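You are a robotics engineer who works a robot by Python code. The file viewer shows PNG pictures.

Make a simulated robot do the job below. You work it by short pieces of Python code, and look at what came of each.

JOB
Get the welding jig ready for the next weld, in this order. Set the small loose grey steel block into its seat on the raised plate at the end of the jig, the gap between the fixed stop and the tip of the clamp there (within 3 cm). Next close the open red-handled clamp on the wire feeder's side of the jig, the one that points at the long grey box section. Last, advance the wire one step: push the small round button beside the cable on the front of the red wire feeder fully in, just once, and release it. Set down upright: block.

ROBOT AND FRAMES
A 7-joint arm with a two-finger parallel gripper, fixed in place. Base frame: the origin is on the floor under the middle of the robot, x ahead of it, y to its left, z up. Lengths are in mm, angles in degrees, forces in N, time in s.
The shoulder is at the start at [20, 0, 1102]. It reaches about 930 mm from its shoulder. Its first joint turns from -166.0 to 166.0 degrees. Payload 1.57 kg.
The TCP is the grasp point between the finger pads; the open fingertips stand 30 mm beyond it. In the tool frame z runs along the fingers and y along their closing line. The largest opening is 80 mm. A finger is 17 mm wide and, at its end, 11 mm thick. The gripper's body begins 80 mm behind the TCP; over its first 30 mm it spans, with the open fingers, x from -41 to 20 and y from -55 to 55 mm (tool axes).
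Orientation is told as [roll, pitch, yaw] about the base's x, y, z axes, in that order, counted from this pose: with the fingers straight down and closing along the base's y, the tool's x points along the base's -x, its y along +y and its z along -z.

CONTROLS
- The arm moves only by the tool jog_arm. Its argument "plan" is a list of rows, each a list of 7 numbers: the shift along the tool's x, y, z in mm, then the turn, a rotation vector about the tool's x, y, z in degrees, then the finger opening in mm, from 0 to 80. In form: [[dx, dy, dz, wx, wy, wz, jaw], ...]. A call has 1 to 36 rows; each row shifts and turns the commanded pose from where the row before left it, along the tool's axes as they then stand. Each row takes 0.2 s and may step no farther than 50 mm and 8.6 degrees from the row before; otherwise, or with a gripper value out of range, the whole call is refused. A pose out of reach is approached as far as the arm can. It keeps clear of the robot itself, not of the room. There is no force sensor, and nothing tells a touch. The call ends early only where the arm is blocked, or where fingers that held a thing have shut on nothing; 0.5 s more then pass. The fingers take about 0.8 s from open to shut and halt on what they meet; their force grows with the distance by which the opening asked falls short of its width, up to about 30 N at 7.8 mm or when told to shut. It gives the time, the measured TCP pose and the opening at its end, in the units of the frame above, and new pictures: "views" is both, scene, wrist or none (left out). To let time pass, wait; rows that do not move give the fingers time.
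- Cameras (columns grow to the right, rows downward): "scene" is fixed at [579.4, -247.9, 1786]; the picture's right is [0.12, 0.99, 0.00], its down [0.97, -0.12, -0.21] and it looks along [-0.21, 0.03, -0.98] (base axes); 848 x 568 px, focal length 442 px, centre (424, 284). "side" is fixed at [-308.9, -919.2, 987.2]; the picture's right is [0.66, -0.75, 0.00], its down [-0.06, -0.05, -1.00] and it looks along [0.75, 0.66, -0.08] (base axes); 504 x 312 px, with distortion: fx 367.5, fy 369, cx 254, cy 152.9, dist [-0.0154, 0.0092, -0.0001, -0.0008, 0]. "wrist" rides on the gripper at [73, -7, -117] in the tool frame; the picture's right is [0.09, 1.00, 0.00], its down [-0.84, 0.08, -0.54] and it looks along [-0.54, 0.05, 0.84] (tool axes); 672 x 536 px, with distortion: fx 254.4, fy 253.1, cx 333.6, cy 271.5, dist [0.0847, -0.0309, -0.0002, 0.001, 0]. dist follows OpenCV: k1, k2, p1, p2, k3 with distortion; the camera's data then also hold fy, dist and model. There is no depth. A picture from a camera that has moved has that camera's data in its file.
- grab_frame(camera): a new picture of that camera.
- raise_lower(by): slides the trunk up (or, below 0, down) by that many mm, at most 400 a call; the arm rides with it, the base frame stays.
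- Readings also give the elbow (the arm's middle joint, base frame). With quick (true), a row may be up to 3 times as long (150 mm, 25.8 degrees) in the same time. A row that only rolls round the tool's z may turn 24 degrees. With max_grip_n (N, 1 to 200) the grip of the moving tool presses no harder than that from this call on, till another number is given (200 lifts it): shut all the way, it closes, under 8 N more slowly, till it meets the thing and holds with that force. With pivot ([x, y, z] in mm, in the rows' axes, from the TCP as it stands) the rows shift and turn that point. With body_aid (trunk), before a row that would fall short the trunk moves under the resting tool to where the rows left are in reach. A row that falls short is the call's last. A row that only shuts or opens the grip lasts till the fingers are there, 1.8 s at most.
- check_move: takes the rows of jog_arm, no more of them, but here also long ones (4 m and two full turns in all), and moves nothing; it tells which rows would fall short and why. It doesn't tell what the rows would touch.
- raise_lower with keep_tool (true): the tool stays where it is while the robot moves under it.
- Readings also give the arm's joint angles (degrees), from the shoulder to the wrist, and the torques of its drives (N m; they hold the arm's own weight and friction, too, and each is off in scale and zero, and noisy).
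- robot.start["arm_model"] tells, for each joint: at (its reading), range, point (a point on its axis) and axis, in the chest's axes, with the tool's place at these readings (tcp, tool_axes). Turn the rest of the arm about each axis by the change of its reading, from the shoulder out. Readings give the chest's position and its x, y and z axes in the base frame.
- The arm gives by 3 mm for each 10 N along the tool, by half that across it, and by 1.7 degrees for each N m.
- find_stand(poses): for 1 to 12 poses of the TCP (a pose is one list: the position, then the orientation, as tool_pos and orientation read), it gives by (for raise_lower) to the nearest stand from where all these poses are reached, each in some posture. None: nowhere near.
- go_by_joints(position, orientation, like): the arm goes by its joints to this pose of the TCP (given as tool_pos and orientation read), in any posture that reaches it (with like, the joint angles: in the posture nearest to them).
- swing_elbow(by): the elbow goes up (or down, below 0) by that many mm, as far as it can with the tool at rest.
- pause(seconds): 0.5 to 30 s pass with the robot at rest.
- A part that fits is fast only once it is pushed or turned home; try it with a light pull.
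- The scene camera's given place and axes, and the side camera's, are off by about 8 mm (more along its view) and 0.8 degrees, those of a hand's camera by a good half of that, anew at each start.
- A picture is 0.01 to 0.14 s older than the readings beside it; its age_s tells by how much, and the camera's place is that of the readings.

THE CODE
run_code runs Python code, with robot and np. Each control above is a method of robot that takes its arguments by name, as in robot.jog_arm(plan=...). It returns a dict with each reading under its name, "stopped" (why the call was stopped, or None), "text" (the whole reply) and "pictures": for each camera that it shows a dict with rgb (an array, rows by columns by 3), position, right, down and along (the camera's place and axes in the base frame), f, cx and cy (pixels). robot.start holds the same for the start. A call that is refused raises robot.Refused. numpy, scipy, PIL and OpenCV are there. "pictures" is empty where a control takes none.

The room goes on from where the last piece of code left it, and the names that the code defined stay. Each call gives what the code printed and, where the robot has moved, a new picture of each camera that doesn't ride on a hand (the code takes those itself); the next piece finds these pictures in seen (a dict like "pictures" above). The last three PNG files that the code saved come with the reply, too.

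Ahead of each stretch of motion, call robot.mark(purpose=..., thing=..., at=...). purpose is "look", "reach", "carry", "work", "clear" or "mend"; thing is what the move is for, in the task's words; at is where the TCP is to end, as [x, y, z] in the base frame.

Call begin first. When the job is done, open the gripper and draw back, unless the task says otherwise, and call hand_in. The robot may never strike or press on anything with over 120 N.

Request:
begin()

```text
The code runs in /workdir/runs/start0.
time_s: 0.0
tool_pos: [490.5, 126.7, 1140.2]
orientation: [0.0, 0.0, 0.1]
finger_gap: 80.0
joint angles: [-13.7, 19.4, 1.7, 87.3, -0.6, 73.3, 15.5]
joint torques: [0.03, -13.04, -0.01, -7.0, 0.04, 0.09, -0.11]
elbow: [168.7, 36.9, 1427.4]
trunk travel left (down, up): [-282.0, 198.0]
chest position: [0.1, 0.4, 1102.3]
chest axes: [[1.0, 0.0, 0.0], [0.0, 1.0, 0.0], [0.0, 0.0, 1.0]]
at 0 s; pictures: scene, side
```

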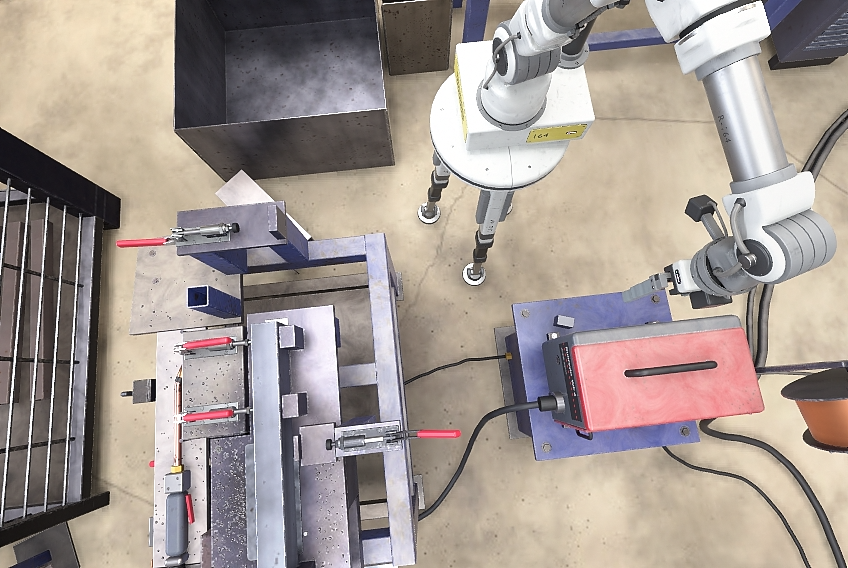

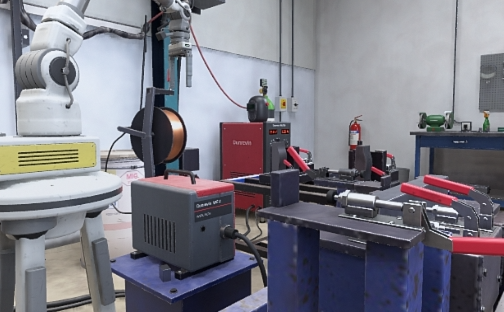

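```python
from PIL import Image
import cv2
print(robot.start.keys())
print(robot.start['arm_model'])
P=robot.start['pictures']
for k,v in P.items():
    print(k,{a:b for a,b in v.items() if a!='rgb'})
def crop(img,x0,y0,x1,y1,s,name):
    im=Image.fromarray(np.asarray(img).astype(np.uint8)).crop((x0,y0,x1,y1)).resize((int((x1-x0)*s),int((y1-y0)*s)),Image.BICUBIC); im.save(name)
crop(P['scene']['rgb'],100,160,340,320,5,'a.png')
crop(P['scene']['rgb'],490,280,690,470,5,'b.png')
w=robot.grab_frame(camera='wrist')
print(w['text'])
W0=w['pictures']['wrist']
print({a:b for a,b in W0.items() if a!='rgb'})
Image.fromarray(W0['rgb']).save('w.png')
```

```text
dict_keys(['stopped', 'text', 'time_s', 'tool_pos', 'orientation', 'finger_gap', 'joint angles', 'joint torques', 'elbow', 'trunk travel left (down, up)', 'chest position', 'chest axes', 'pictures', 'arm_model'])
{'at': [-13.72, 19.43, 1.7, 87.32, -0.6, 73.26, 15.49], 'range': [[-164.0, 164.0], [-84.0, 118.0], [-147.0, 147.0], [2.0, 147.0], [-164.0, 164.0], [-115.0, 115.0], [-172.0, 172.0]], 'point': [[20.0, 0.0, -140.0], [20.0, 0.0, 0.0], [54.9, 8.5, 101.8], [167.4, 37.0, 328.1], [277.4, 67.2, 329.5], [490.8, 126.3, 262.9], [490.8, 126.3, 192.9]], 'axis': [[0.0, 0.0, -1.0], [-0.2371, 0.9715, 0.0], [0.3232, 0.0789, 0.943], [-0.2643, 0.9644, 0.0099], [0.9228, 0.2558, -0.288], [-0.2672, 0.9636, -0.0001], [0.0001, -0.0001, -1.0]], 'slides': [False, False, False, False, False, False, False], 'tcp': [490.8, 126.3, 37.9], 'tool_axes': [[-1.0, 0.0, -0.0001], [0.0, 1.0, -0.0001], [0.0001, -0.0001, -1.0]]}
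scene {'position': array([ 579.4, -247.9, 1786. ]), 'right': array([0.1194, 0.9928, 0.    ]), 'down': array([ 0.9709, -0.1168, -0.209 ]), 'along': array([-0.2076,  0.025 , -0.9779]), 'f': 441.7, 'cx': 424.0, 'cy': 284.0, 'age_s': 0.026}
wrist {'position': array([ 417.7,  119.5, 1257.3]), 'right': array([-0.0914,  0.9958, -0.0011]), 'down': array([0.8372, 0.0775, 0.5416]), 'along': array([ 0.5394,  0.0486, -0.8407]), 'f': 254.4, 'cx': 333.6, 'cy': 271.5, 'fy': 253.1, 'dist': array([ 0.0847, -0.0309, -0.0002,  0.001 ,  0.    ]), 'model': 'radial', 'age_s': 0.041}
side {'position': array([-308.9, -919.2,  987.2]), 'right': array([ 0.6629, -0.7487,  0.    ]), 'down': array([-0.0571, -0.0506, -0.9971]), 'along': array([ 0.7465,  0.661 , -0.0763]), 'f': 367.5, 'cx': 254.0, 'cy': 152.9, 'fy': 369.0, 'dist': array([-0.0154,  0.0092, -0.0001, -0.0008,  0.    ]), 'model': 'radial', 'age_s': 0.02}
taken
{'position': array([ 417.7,  119.5, 1257.3]), 'right': array([-0.0914,  0.9958, -0.0011]), 'down': array([0.8372, 0.0775, 0.5416]), 'along': array([ 0.5394,  0.0486, -0.8407]), 'f': 254.4, 'cx': 333.6, 'cy': 271.5, 'fy': 253.1, 'dist': array([ 0.0847, -0.0309, -0.0002,  0.001 ,  0.    ]), 'model': 'radial', 'age_s': 0.041}
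at 0 s; pictures: a.png, b.png, w.png
```

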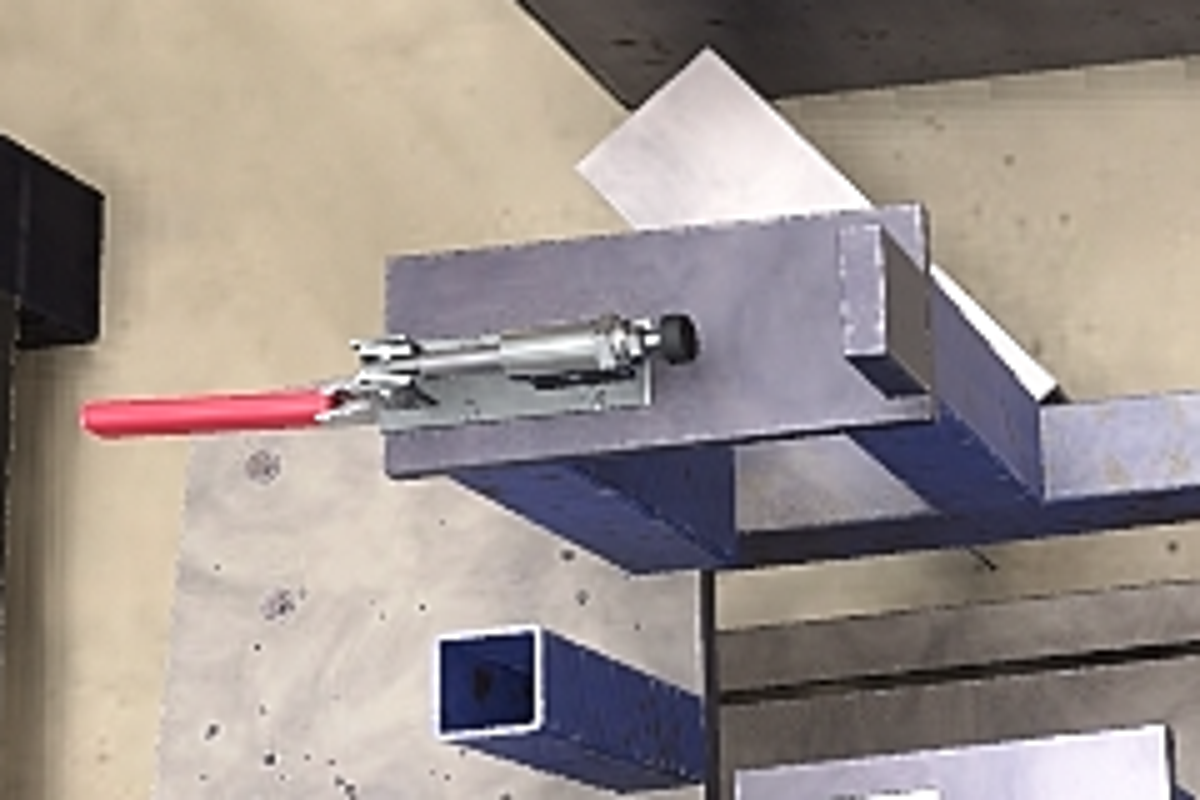

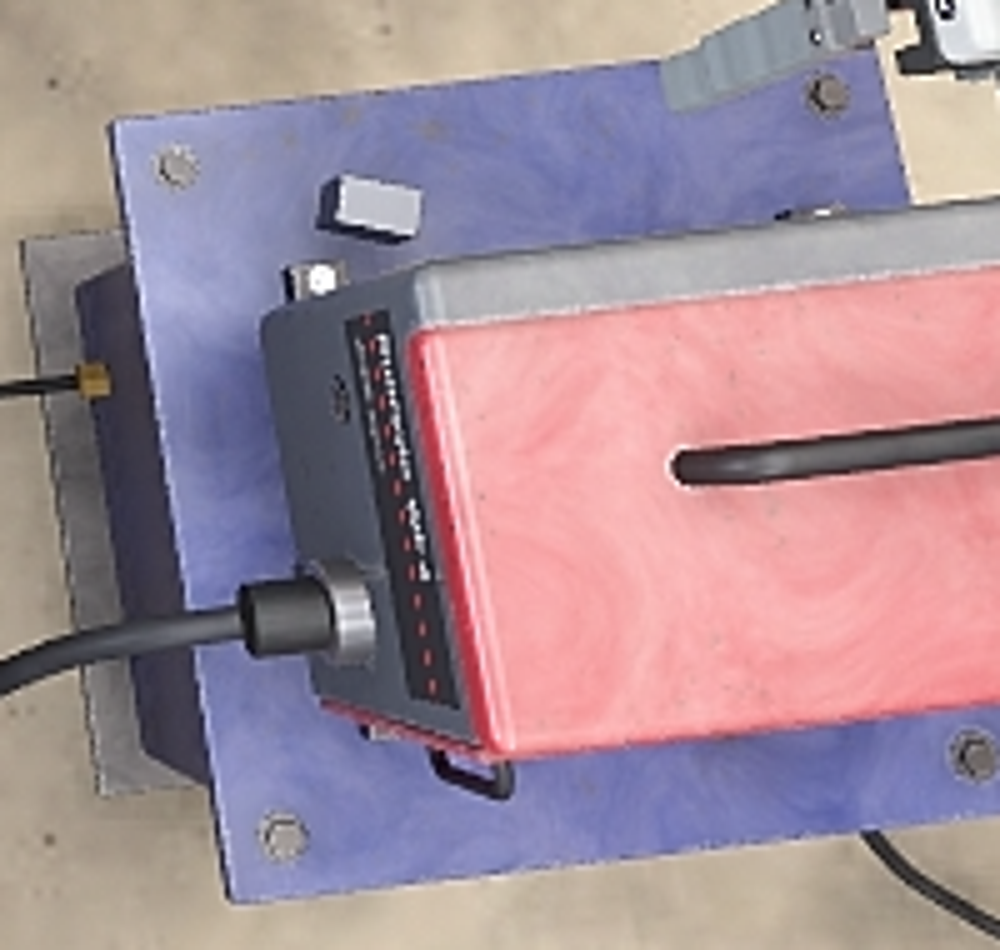

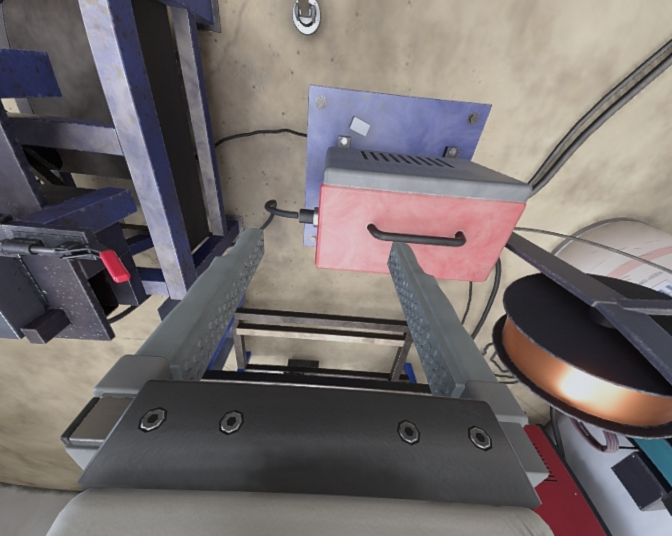

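```python
def K(c): return np.array([[c['f'],0,c['cx']],[0,c.get('fy',c['f']),c['cy']],[0,0,1.]])
def Rc(c): return np.stack([c['right'],c['down'],c['along']],1)
def ray(c,u,v):
    d=np.array(c.get('dist',np.zeros(5)),float)
    p=cv2.undistortPointsIter(np.array([[[u,v]]],float),K(c),d,None,None,(3,100,1e-9))[0,0]
    r=Rc(c)@np.array([p[0],p[1],1]); return np.array(c['position'],float), r/np.linalg.norm(r)
def proj(c,X):
    X=np.atleast_2d(np.array(X,float)); q=(X-c['position'])@Rc(c)
    d=np.array(c.get('dist',np.zeros(5)),float)
    return cv2.projectPoints(q,np.zeros(3),np.zeros(3),K(c),d)[0][:,0]
def atz(c,u,v,z):
    o,r=ray(c,u,v); return o+r*(z-o[2])/r[2]
def tri(obs):
    A=np.zeros((3,3));b=np.zeros(3);R=[]
    for c,u,v in obs:
        o,r=ray(c,u,v);M=np.eye(3)-np.outer(r,r);A+=M;b+=M@o;R.append((o,M))
    X=np.linalg.solve(A,b);return X.round(1),[round(float(np.linalg.norm(M@(X-o))),1) for o,M in R]
np.set_printoptions(suppress=True,precision=2)
S=P['scene'];D=P['side']
crop(W0['rgb'],290,70,450,230,6,'a.png')
crop(D['rgb'],90,150,300,312,5,'b.png')
crop(D['rgb'],250,130,504,312,5,'c.png')
```

```text
at 0 s; pictures: a.png, b.png, c.png
```

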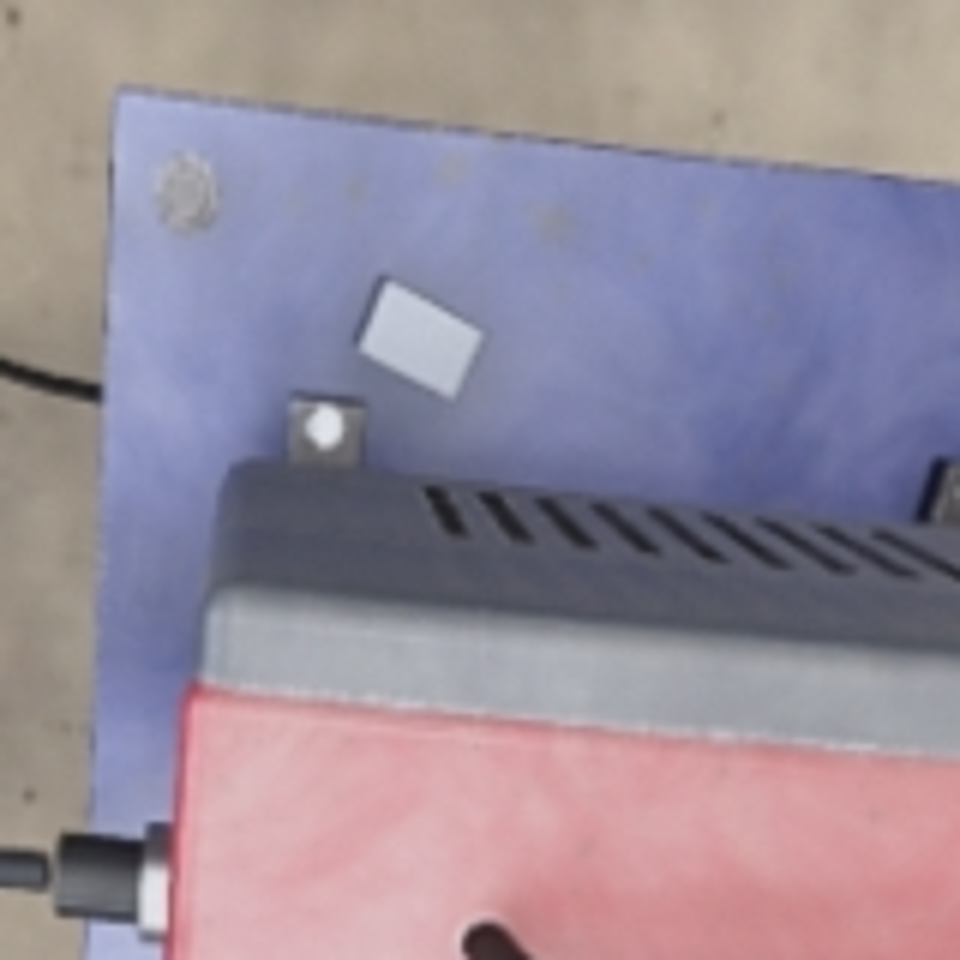

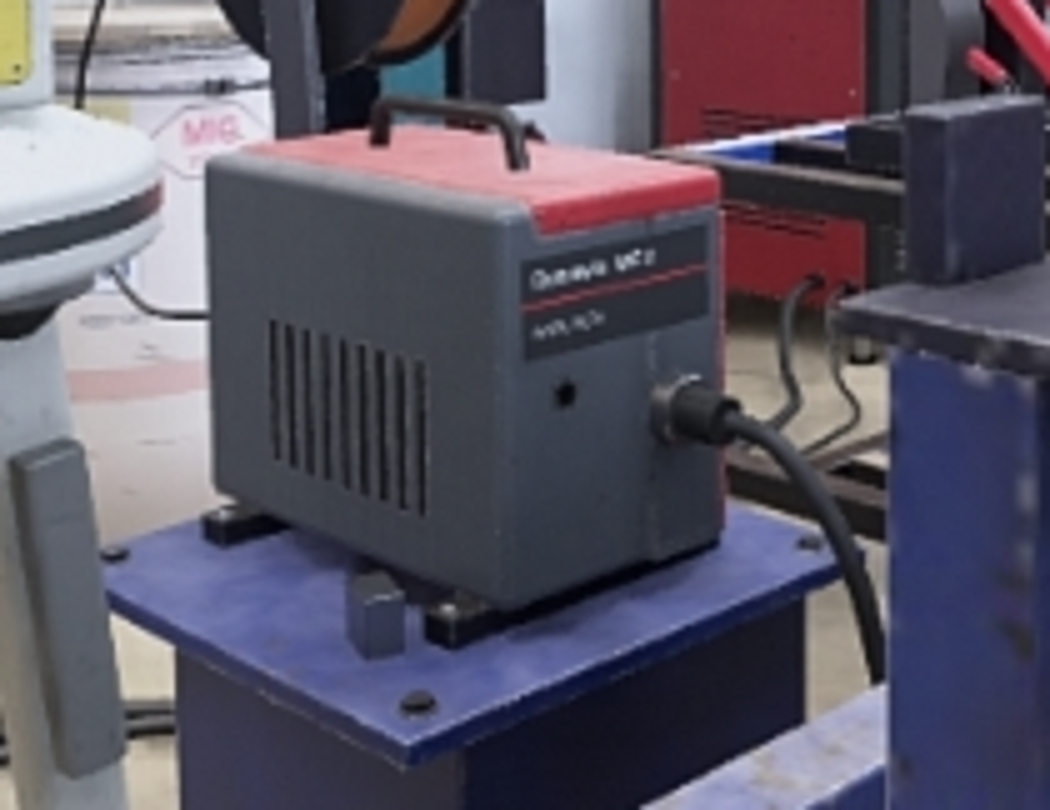

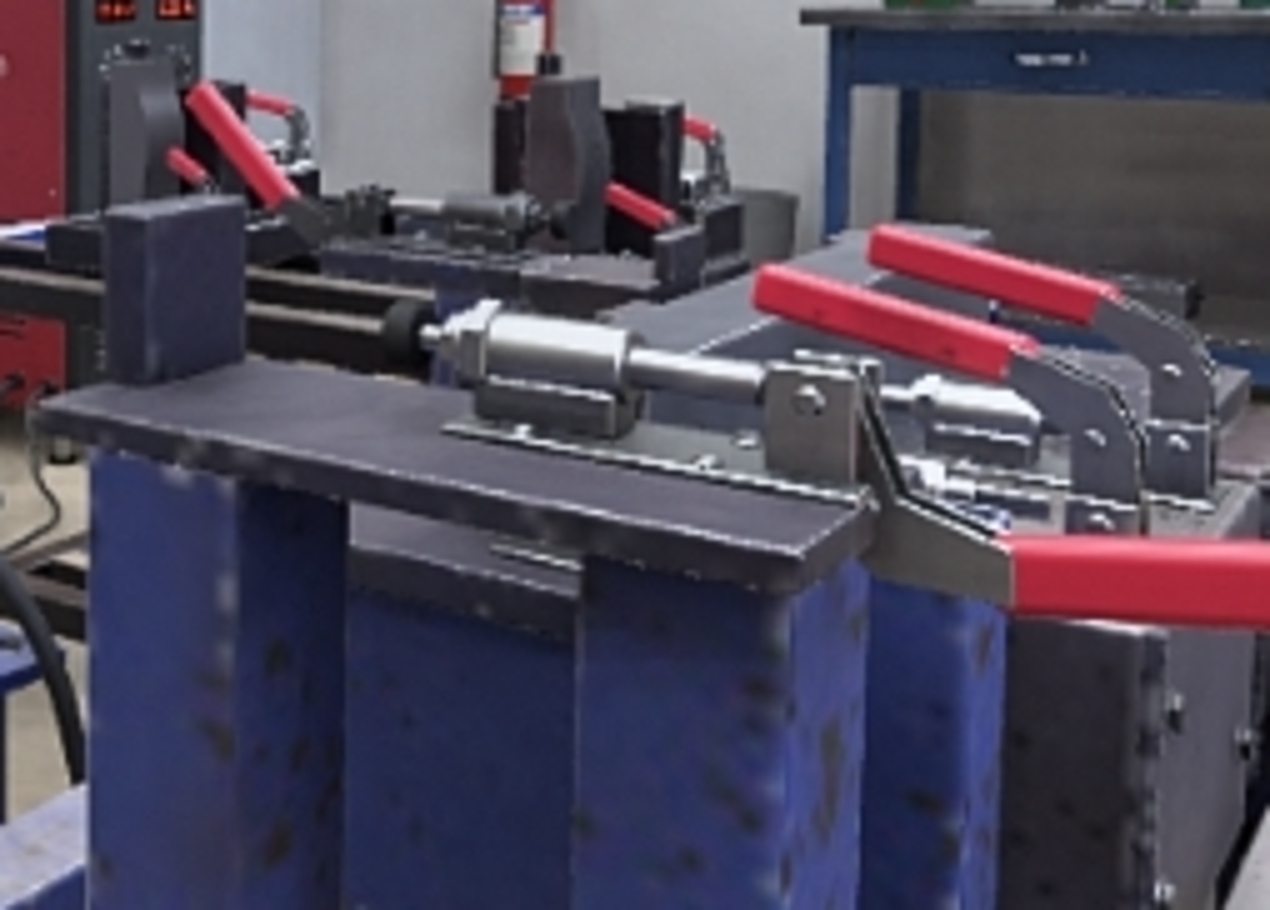

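```python
crop(S['rgb'],280,390,480,490,7,'a.png')
crop(W0['rgb'],0,200,160,350,7,'b.png')
crop(D['rgb'],275,135,395,215,10,'c.png')
def cp(x0,y0,s): return lambda x,y:(x0+x/s-0.5,y0+y/s-0.5)
sb=cp(490,280,5); wa=cp(290,70,6); db=cp(90,150,5); dc=cp(250,130,5); sa=cp(100,160,5)
print('corner',tri([(S,*sb(112,122)),(W0,*wa(118,90)),(D,*db(410,745))]))
print('corner',tri([(S,*sb(112,122)),(W0,*wa(118,90))]))
print('bolt',tri([(S,*sb(177,167)),(W0,*wa(186,193)),(D,*db(418,698))]))
print('block',tri([(S,*sb(378,207)),(W0,*wa(422,340)),(D,*db(376,585))]))
print('foot bolt',tri([(S,*sb(320,277)),(W0,*wa(323,425)),(D,*db(447,610))]))
print('button',tri([(S,*sb(341,398)),(D,*db(566,394))]))
print('stop top', tri([(S,*sa(840,228)),(D,*dc(143,217))]))
print('stop top', tri([(S,*sa(846,355)),(D,*dc(244,200))]))
print('plate', tri([(S,*sa(386,258)),(D,*dc(800,557))]))
print('plate', tri([(S,*sa(920,203)),(D,*dc(33,405))]))
print('tip', tri([(S,*sa(678,338)),(D,*dc(405,332))]))
```

```text
corner (array([384.1,  52.8, 420.9]), [1.6, 1.1, 2.1])
corner (array([385. ,  52. , 422.1]), [0.9, 0.9])
bolt (array([416.9,  85.8, 431.5]), [3.0, 2.3, 3.9])
block (array([459.4, 193.3, 469.1]), [3.4, 1.5, 4.4])
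foot bolt (array([496. , 155.9, 450. ]), [2.4, 3.4, 5.3])
button (array([570.1, 110.5, 604. ]), [2.6, 2.6])
stop top (array([ 184.1, -535.6,  905.4]), [1.6, 1.6])
stop top (array([ 241.6, -536.3,  905.9]), [2.5, 2.5])
plate (array([ 146.5, -765. ,  843.4]), [5.8, 5.8])
plate (array([ 148.2, -518.2,  844.1]), [0.8, 0.8])
tip (array([ 212. , -620. ,  872.2]), [2.8, 2.8])
at 0 s; pictures: a.png, b.png, c.png
```

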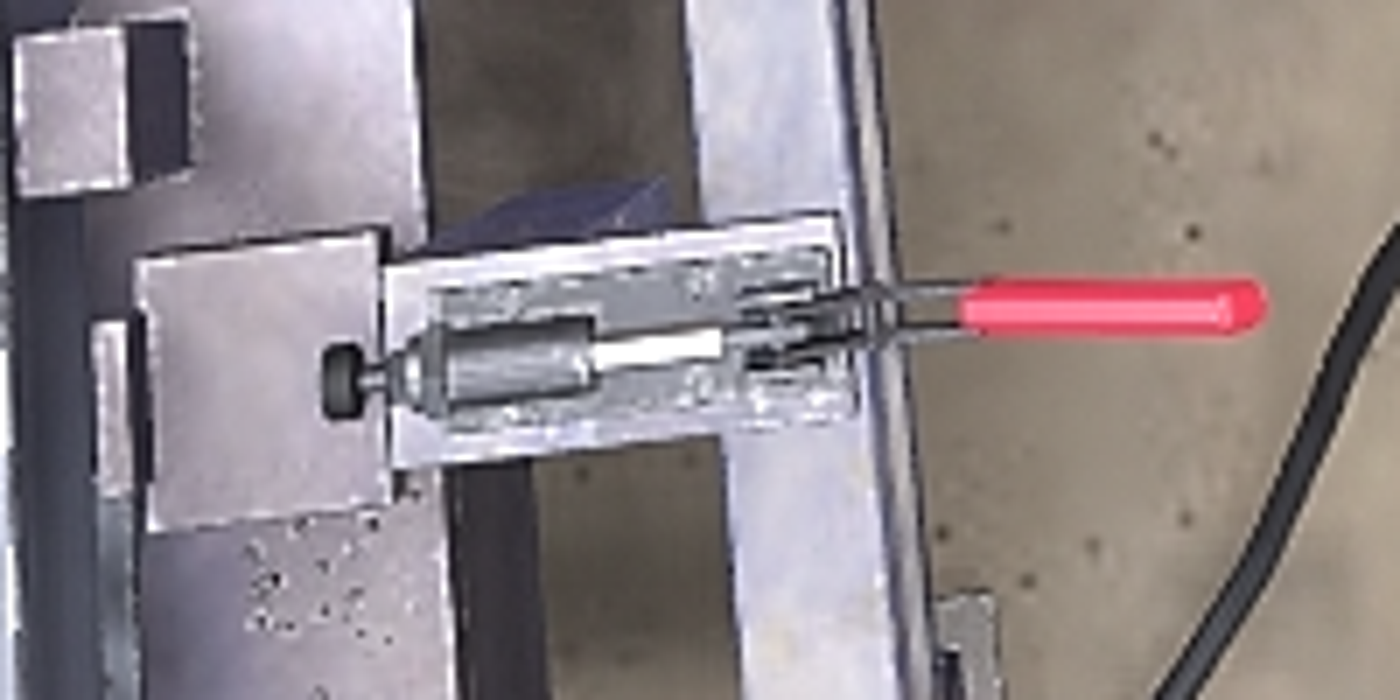

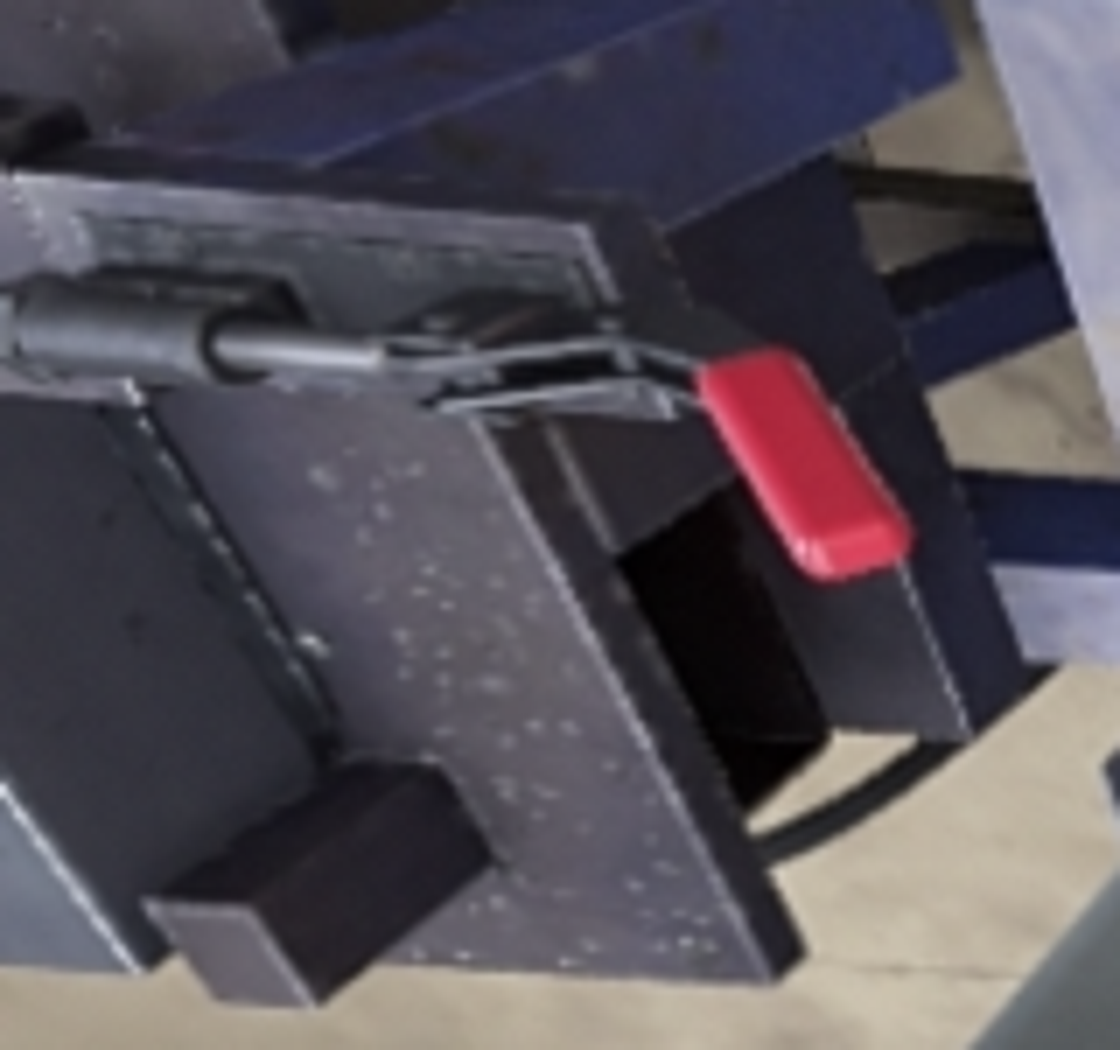

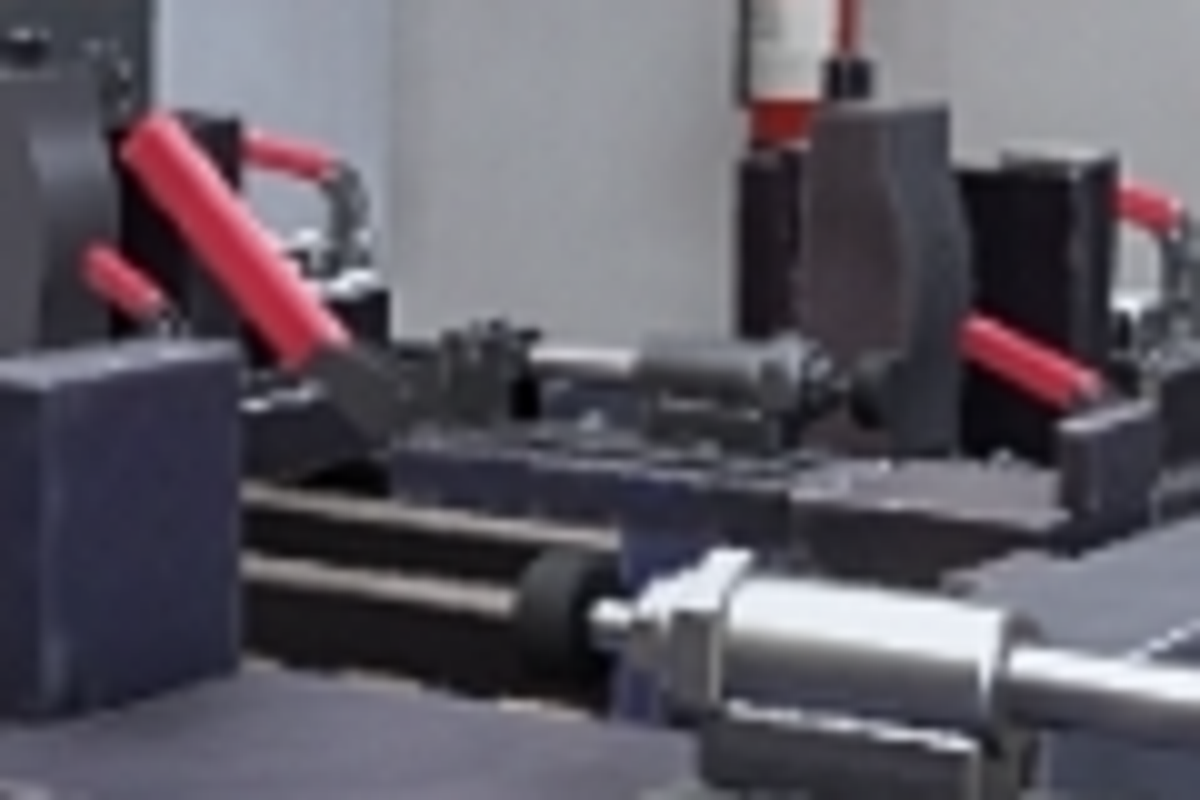

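```python
sc=cp(280,390,7); wb=cp(0,200,7); dd=cp(275,135,10)
print('handle end',tri([(S,*sc(1245,305)),(W0,*wb(860,555)),(D,*dd(145,130))]))
print('handle start',tri([(S,*sc(975,312)),(W0,*wb(745,375)),(D,*dd(320,355))]))
print('plate corner',tri([(S,*sc(840,213)),(W0,*wb(590,225)),(D,*dd(392,445))]))
print('barrel rear',tri([(S,*sc(595,355)),(W0,*wb(225,345)),(D,*dd(637,362))]))
print('tip',tri([(S,*sc(343,380)),(D,*dd(873,388))]))
print('pivot',tri([(S,*sc(790,325)),(D,*dd(480,350))]))
crop(D['rgb'],390,165,504,265,11,'a.png')
crop(S['rgb'],160,320,280,440,9,'b.png')
crop(D['rgb'],280,140,345,195,18,'c.png')
```

```text
handle end (array([ 686.2, -195.6,  910.4]), [2.0, 1.4, 1.5])
handle start (array([ 685.7, -268.3,  840.7]), [4.3, 2.4, 3.1])
plate corner (array([ 657.5, -309.1,  818.8]), [0.4, 1.9, 1.7])
barrel rear (array([ 684.1, -380.6,  848.4]), [2.2, 2.1, 1.3])
tip (array([ 684.5, -454.8,  847.8]), [0.4, 0.4])
pivot (array([ 684.6, -324.9,  848.4]), [0.0, 0.0])
at 0 s; pictures: a.png, b.png, c.png
```

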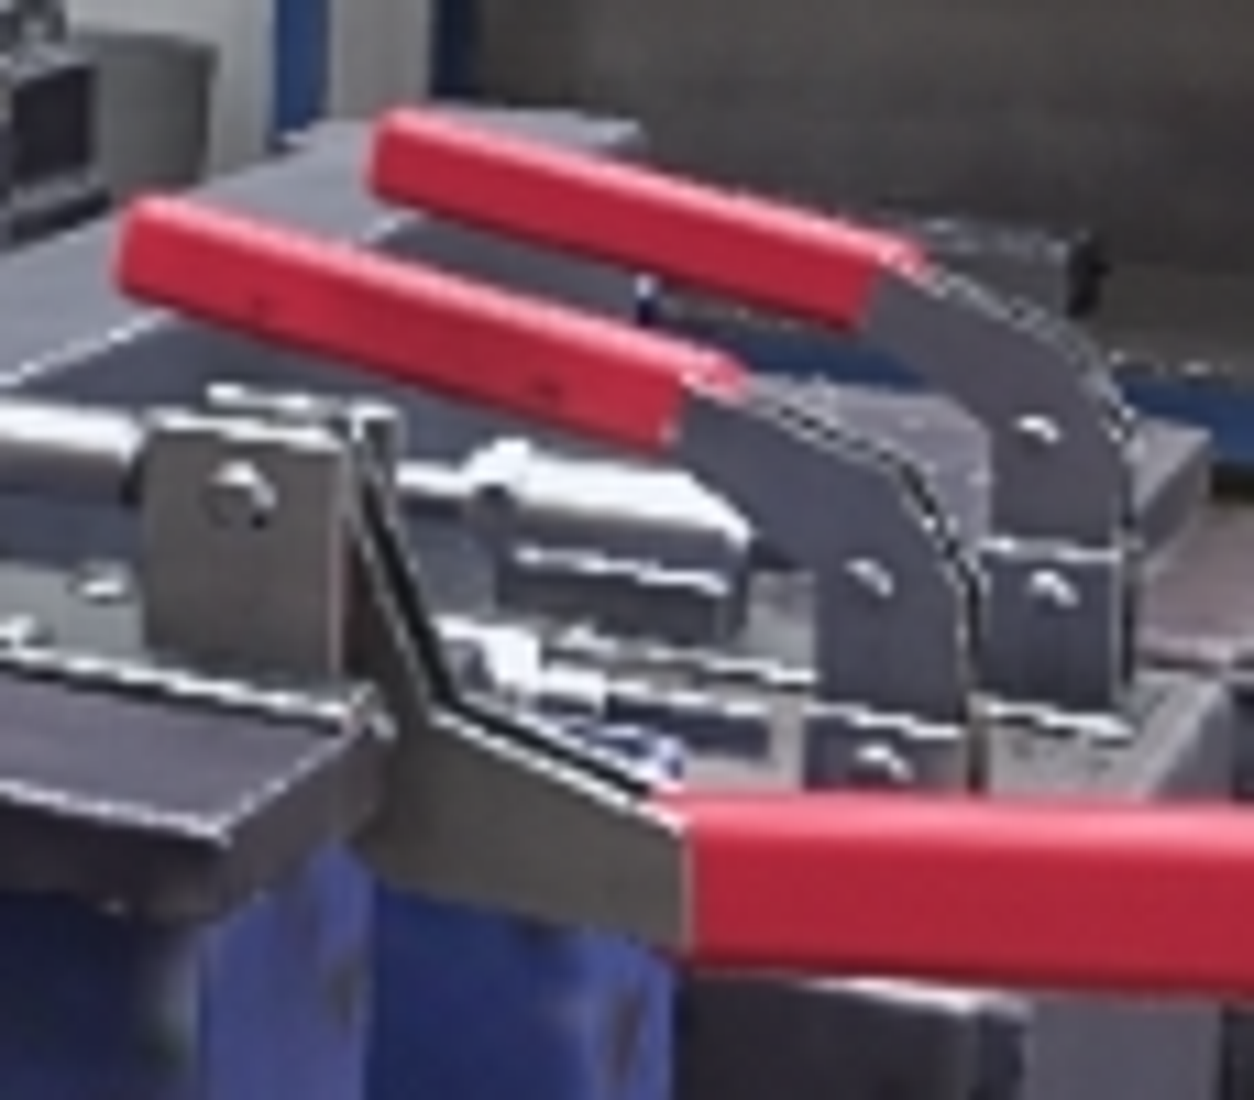

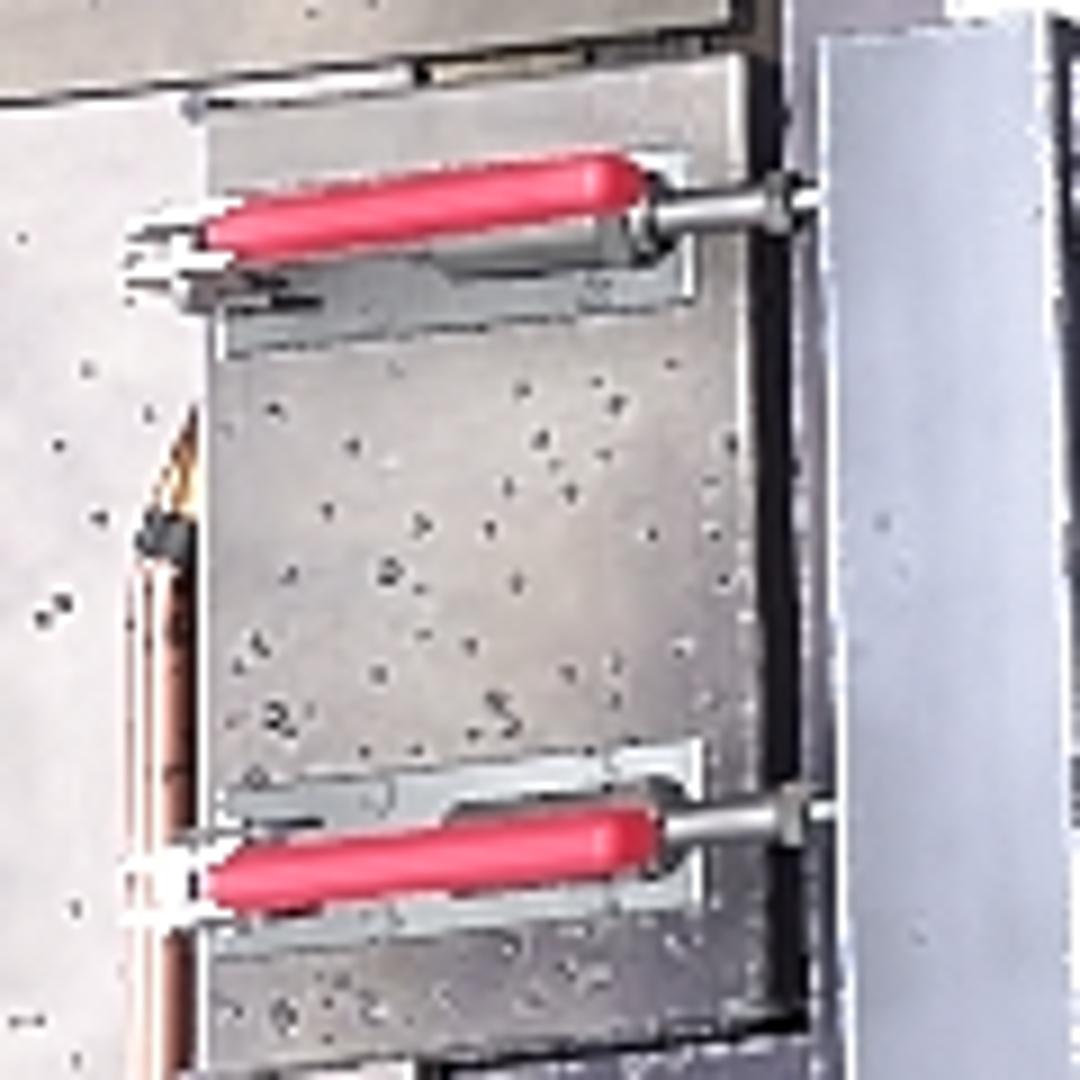

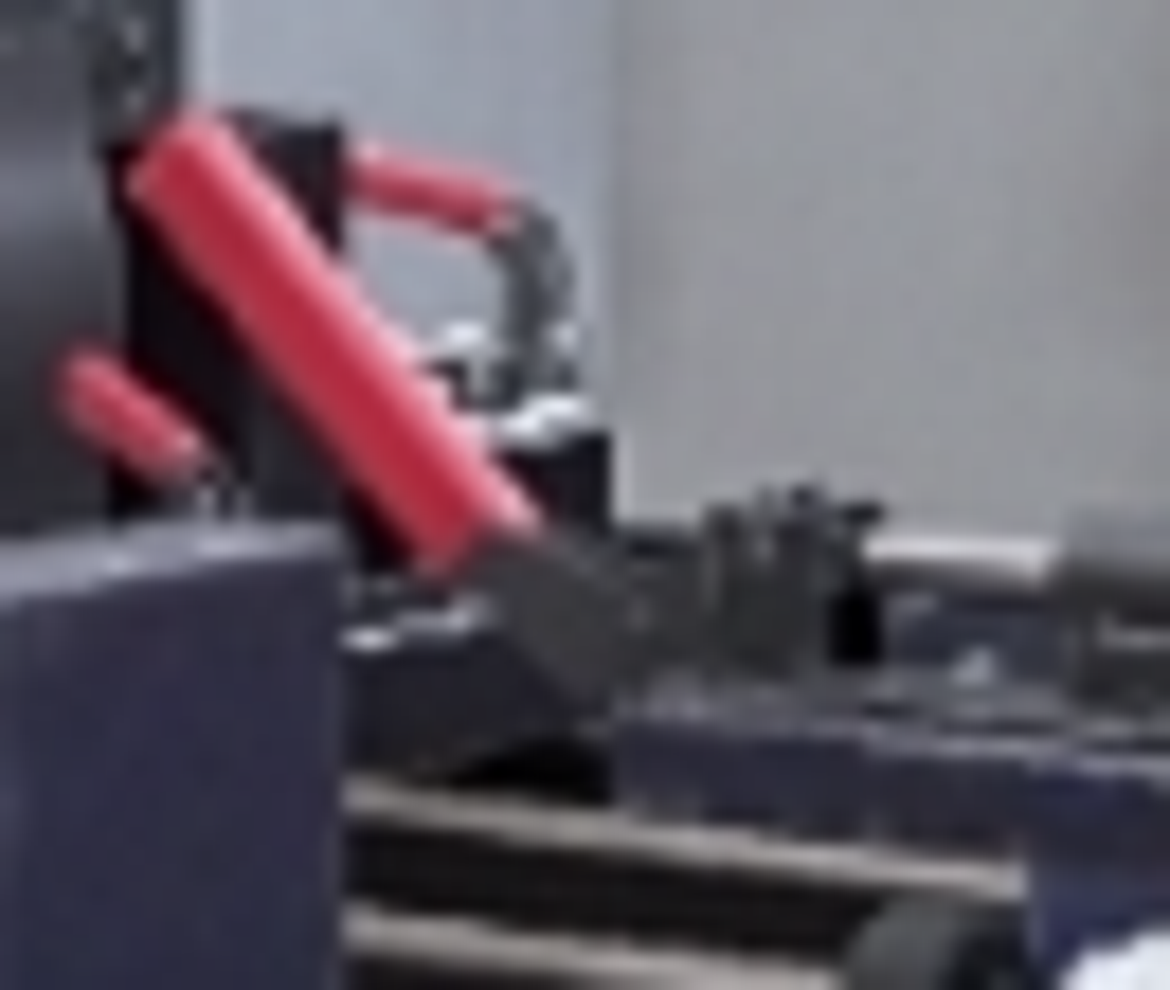

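```python
de=cp(390,165,11); se=cp(160,320,9)
def atx(c,u,v,x):
    o,r=ray(c,u,v); return o+r*(x-o[0])/r[0]
def aty(c,u,v,y):
    o,r=ray(c,u,v); return o+r*(y-o[1])/r[1]
print('c1 end',tri([(S,*se(615,182)),(D,*de(140,235))]))
print('c1 start',tri([(S,*se(215,232)),(D,*de(700,400))]))
print('c2 end',tri([(S,*se(630,840)),(D,*de(390,148))]))
print('c2 start',tri([(S,*se(220,885)),(D,*de(890,280))]))
x1=tri([(S,*se(615,182)),(D,*de(140,235))])[0][0]; x2=tri([(S,*se(630,840)),(D,*de(390,148))])[0][0]
print('piv1',atx(D,*de(880,765),x1-13),'pin',atx(D,*de(868,580),x1-10))
print('piv2',atx(D,*de(1050,592),x2-13),'pin',atx(D,*de(1036,432),x2-10))
print('seat clamp piv',atx(D,*de(240,495),212-13),'start',atx(D,*de(690,890),212-8))
print('feeder top corner', tri([(S,*sb(415,268)),(W0,*wa(210,590)),(D,*db(505,212))]))
print('feeder bottom corner', tri([(S,*sb(262,315)),(W0,*wa(228,465)),(D,*db(503,610))]))
print('cable plug', tri([(S,*sb(247,620)),(W0,*wa(55,872)),(D,*db(730,420))]))
for p in [(388,280),(485,332),(453,400),(357,348)]: print(atz(W0,*wa(*p),469))
for p in [(340,175),(422,190),(416,237),(333,220)]: print(atz(S,*sb(*p),469))
print(atx(D,*db(366,600),441),atx(D,*db(366,659),441))
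```

```text
c1 end (array([ 453.3, -648.6,  860.7]), [3.8, 3.8])
c1 start (array([ 450.7, -747.5,  843.8]), [1.6, 1.6])
c2 end (array([ 601.1, -649.3,  860.8]), [3.8, 3.8])
c2 start (array([ 599.5, -747.3,  844.4]), [1.9, 1.9])
piv1 [ 440.3  -780.66  789.51] pin [ 443.3  -777.06  819.38]
piv2 [ 588.1  -780.76  789.91] pin [ 591.1  -776.62  820.04]
seat clamp piv [ 199.   -754.58  873.06] start [ 204.   -805.48  833.28]
feeder top corner (array([515.9, 111.6, 747.9]), [2.0, 0.7, 2.3])
feeder bottom corner (array([515.1, 114.4, 456.1]), [2.2, 4.6, 5.4])
cable plug (array([678.3,  46.7, 573.5]), [2.1, 1.8, 2.1])
[439.39 173.88 469.  ]
[454.55 218.95 469.  ]
[481.2  209.28 469.  ]
[465.21 163.77 469.  ]
[440.75 172.82 469.  ]
[455.56 220.02 469.  ]
[482.95 211.09 469.  ]
[466.98 163.71 469.  ]
[441.   187.   465.54] [441.   188.56 421.02]
at 0 s; pictures: none, as the robot has not moved
```

```python
from scipy.spatial.transform import Rotation as Ro, Slerp, RotationSpline
from scipy.interpolate import CubicSpline, PchipInterpolator
from scipy.optimize import least_squares
R0=np.diag([-1.,1,-1])
def ori(r,p,y): return Ro.from_euler('xyz',[r,p,y],degrees=True).as_matrix()@R0
def rpy(R): return Ro.from_matrix(R@R0).as_euler('xyz',degrees=True)
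AM=robot.start['arm_model']
def fk(q,chest=(0.1,0.4,1102.3)):
    R=np.eye(3);t=np.zeros(3);pts=[]
    for i in range(7):
        a=np.array(AM['axis'][i]);a=a/np.linalg.norm(a);p=np.array(AM['point'][i])
        pts.append(R@p+t+chest)
        Ri=Ro.from_rotvec(a*np.radians(q[i]-AM['at'][i])).as_matrix()
        t=R@(p-Ri@p)+t;R=R@Ri
    return R@np.array(AM['tcp'])+t+chest,R@np.array(AM['tool_axes']).T,pts
lo,hi=np.array(AM['range']).T
def ik(p,R,q0,chest=(0.1,0.4,1102.3)):
    q0=np.clip(q0,lo+.1,hi-.1)
    def f(q):
        a,B,_=fk(q,chest);return np.r_[a-p,300*Ro.from_matrix(B@R.T).as_rotvec(),0.02*(q-q0)]
    s=least_squares(f,q0,bounds=(lo,hi));return s.x,np.linalg.norm(s.fun[:6])
last=robot.start
def cur(): return np.array(last['tool_pos'],float),ori(*last['orientation'])
def rows_from(poses,p,R):
    rows=[]
    for a,B,j in poses:
        rows.append([*map(float,R.T@(a-p)),*map(float,Ro.from_matrix(R.T@B).as_rotvec(degrees=True)),float(j)]);p,R=a,B
    return rows
def path(wps,start=None,j0=None,v=42,w=7.5,ramp=3):
    """smooth path through (pos,R,jaw) waypoints, eased at both ends"""
    p,R=start if start else cur()
    ps=[p]+[np.array(x[0],float) for x in wps];Rs=[R]+[x[1] for x in wps];js=[wps[0][2] if j0 is None else j0]+[x[2] for x in wps]
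    cost=lambda a,b,A,B:max(np.linalg.norm(a-b)/v,np.degrees(Ro.from_matrix(A.T@B).magnitude())/w,1e-4)
    T=np.r_[0,np.cumsum([cost(ps[i],ps[i+1],Rs[i],Rs[i+1]) for i in range(len(ps)-1)])]
    fp=PchipInterpolator(T,np.array(ps));fr=Slerp(T,Ro.from_matrix(Rs))
    tt=np.linspace(0,T[-1],400);PP=fp(tt);RR=fr(tt).as_matrix()
    C=np.r_[0,np.cumsum([cost(PP[i],PP[i+1],RR[i],RR[i+1]) for i in range(399)])]
    n=1
    while True:
        sp=np.array([min(1,(i+1)/(ramp+1),(n-i)/(ramp+1)) for i in range(n)])
        if sp.sum()>=C[-1]:break
        n+=1
    ts=np.clip(np.interp(np.cumsum(sp)/sp.sum()*C[-1],C,tt),0,T[-1])
    return [(fp(t),fr(t).as_matrix(),np.interp(t,T,js)) for t in ts]
def show(r):
    print({k:r[k] for k in ['stopped','time_s','tool_pos','orientation','finger_gap','joint angles','joint torques','elbow','chest position'] if k in r})
def run(poses,start=None,**kw):
    global last
    r=robot.jog_arm(plan=rows_from(poses,*(start or cur())),**kw);last=r;show(r)
    if r['stopped']:print(r['text'])
    return r
Rg=ori(0,-20,-19); pg=np.array([460.5,191.5,449])-Rg[:,2]*12
pre=pg-Rg[:,2]*100
Rp=ori(0,-20,-90); pp=np.array([212,-571,882.])
def Rcl(a,s=-1):
    x=s*np.array([0,np.cos(np.radians(a)),np.sin(np.radians(a))]);z=np.array([1.,0,0]);return np.stack([x,np.cross(z,x),z],1)
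piv=np.array([685,-331,847.]);h0=np.array([680,-217,890.])
def arc(d): return piv+Ro.from_euler('x',d,degrees=True).apply(h0-piv)
def sim(poses,q,chest=(0.1,0.4,1102.3),every=3):
    for i,(a,B,j) in enumerate(poses):
        q,e=ik(a,B,q,chest)
        if i%every==0 or i==len(poses)-1: print(i,a.round(),q.round(),round(e,1),'elb',fk(q,chest)[2][3].round())
    return q
q=np.array(last['joint angles'])
A=path([(pre,Rg,80),(pg,Rg,80)]);q=sim(A,q,every=6)
print(robot.check_move(plan=rows_from(A,*cur()))['text'])
B=path([(pre,Rg,0),([370,60,900],ori(0,-20,-35),0),([290,-330,1000],ori(0,-20,-70),0),(pp+[0,0,90],Rp,0)],start=(pg,Rg));qp=sim(B,q,every=6)
for s in (-1,1):
    print('side',s)
    C=path([(h0-[100,0,0],Rcl(44,s),60)],start=(pp+[0,0,110],Rp));q=sim(C,qp,every=5)
    q=sim([(arc(d),Rcl(44+d,s),0) for d in np.linspace(0,127,17)],q,every=4)
```

```text
0 [ 487.  130. 1131.] [-14.  19.   2.  89.  -1.  71.  16.] 0.0 elb [ 166.   38. 1431.]
6 [442. 179. 925.] [-26.  29.  -2. 114.  -7.  31.  37.] 0.0 elb [ 203.   91. 1401.]
12 [425. 202. 680.] [-45.  65. -14. 110.  -1.  -3.  55.] 0.0 elb [ 267.  236. 1223.]
18 [453. 194. 470.] [-47. 101. -19.  75.   9.  -4.  62.] 0.0 elb [ 265.  246. 1002.]
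19 [457. 193. 460.] [-46. 103. -19.  73.   9.  -3.  62.] 0.0 elb [266. 241. 992.]
every row is in reach
0 [453. 195. 470.] [-47. 101. -19.  75.   9.  -4.  62.] 0.0 elb [ 265.  247. 1002.]
6 [404. 184. 678.] [-53.  67. -19. 115.   8.  -8.  62.] 0.0 elb [ 238.  266. 1214.]
12 [373.  69. 893.] [-55.  29. -37. 139.   1.   6.  56.] 0.0 elb [ 151.  149. 1405.]
18 [ 326. -156.  980.] [-39.  10. -62. 142.  -9.  17.  43.] 0.0 elb [ 100.   26. 1454.]
24 [ 271. -397.  998.] [ 19.  22. -42. 120.  19.  25.   4.] 0.0 elb [ 164.  -72. 1426.]
30 [ 212. -571.  972.] [ 44.  42. -37.  92.  29.  36.   0.] 0.0 elb [ 195. -196. 1350.]
side -1
0 [ 217. -566.  991.] [ 42.  40. -37.  93.  28.  36.  -0.] 0.0 elb [ 192. -185. 1361.]
5 [ 299. -487.  968.] [ 56.  28.  -3. 119.  22.  -9. -15.] 0.0 elb [ 130. -167. 1403.]
10 [ 396. -394.  941.] [ 56.  38.  10. 132.  -1. -52. -16.] 0.0 elb [ 162. -201. 1367.]
15 [ 493. -301.  914.] [ 46.  54.   8. 127. -18. -79. -33.] 0.0 elb [ 239. -219. 1288.]
20 [ 575. -222.  891.] [ 36.  64.   3. 112. -33. -85. -45.] 0.0 elb [ 295. -197. 1229.]
21 [ 580. -217.  890.] [ 35.  65.   3. 111. -34. -85. -45.] 0.0 elb [ 298. -195. 1226.]
0 [ 680. -217.  890.] [ 31.  69.   5.  93. -30. -72. -41.] 0.0 elb [ 321. -175. 1201.]
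4 [ 680. -257.  944.] [ 40.  63.  13.  94. -38. -64. -10.] 0.0 elb [ 281. -212. 1235.]
8 [ 680. -319.  968.] [ 50.  64.  20.  87. -48. -56.  27.] 0.0 elb [ 247. -250. 1231.]
12 [ 680. -384.  957.] [ 56.  71.  24.  75. -61. -51.  66.] 0.0 elb [ 229. -281. 1191.]
16 [ 680. -434.  912.] [ 57.  81.  24.  59. -72. -50. 107.] 0.0 elb [ 229. -294. 1127.]
side 1
0 [ 218. -565.  990.] [ 43.  40. -37.  92.  29.  38.   1.] 0.0 elb [ 190. -188. 1359.]
5 [ 322. -465.  961.] [ 50.  34. -19. 103.  54.  38.  -6.] 0.0 elb [ 158. -184. 1381.]
10 [ 445. -347.  927.] [ 57.  41.   1. 116. 105.  46. -37.] 0.0 elb [ 163. -217. 1353.]
15 [ 562. -235.  895.] [ 51.  62.  16. 114. 136.  72. -55.] 0.0 elb [ 237. -254. 1239.]
17 [ 580. -217.  890.] [ 50.  67.  18. 111. 139.  76. -57.] 0.0 elb [ 251. -255. 1213.]
0 [ 680. -217.  890.] [ 43.  71.  21.  93. 143.  65. -52.] 0.0 elb [ 286. -230. 1187.]
4 [ 680. -257.  944.] [ 53.  68.  31.  94. 136.  56. -21.] 0.0 elb [ 242. -263. 1211.]
8 [ 680. -319.  968.] [ 62.  70.  38.  87. 125.  46.  16.] 0.0 elb [ 204. -295. 1199.]
12 [ 680. -384.  957.] [ 65.  77.  42.  75. 109.  41.  60.] 0.0 elb [ 189. -314. 1160.]
16 [ 680. -434.  912.] [ 63.  85.  39.  59.  97.  43. 105.] 0.0 elb [ 202. -312. 1107.]
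at 0 s; pictures: scene, side
```

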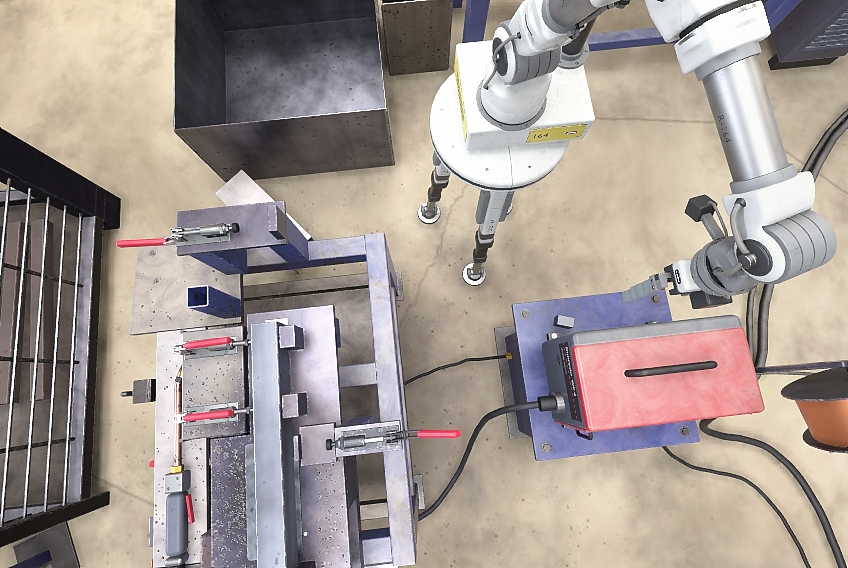

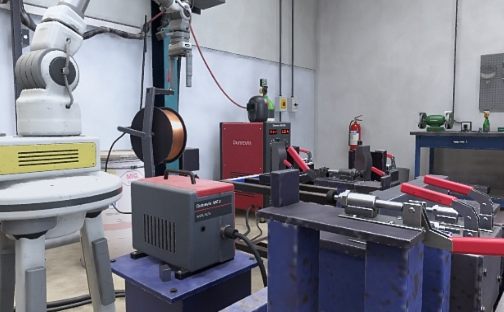

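```python
robot.mark(purpose='reach',thing='small loose grey steel block',at=pg.tolist())
r=run(path([(pre,Rg,80)]),views='wrist')
W1=r['pictures']['wrist'];crop(W1['rgb'],0,0,672,536,2,'w.png')
print(pre,proj(W1,[460.5,191.5,469]))
```

```text
{'stopped': None, 'time_s': 4.2, 'tool_pos': [425.6, 204.5, 554.7], 'orientation': [0.0, -19.8, -19.1], 'finger_gap': 80.0, 'joint angles': [-50.2, 86.6, -16.9, 94.3, 11.4, -8.1, 58.0], 'joint torques': [0.55, -17.47, -2.3, -0.98, 0.0, -0.22, -0.17], 'elbow': [258.1, 270.9, 1091.6], 'chest position': [0.1, 0.4, 1102.4]}
[424.28 203.97 554.25] [[330.94 217.54]]
at 4 s; pictures: scene, side, w.png
```

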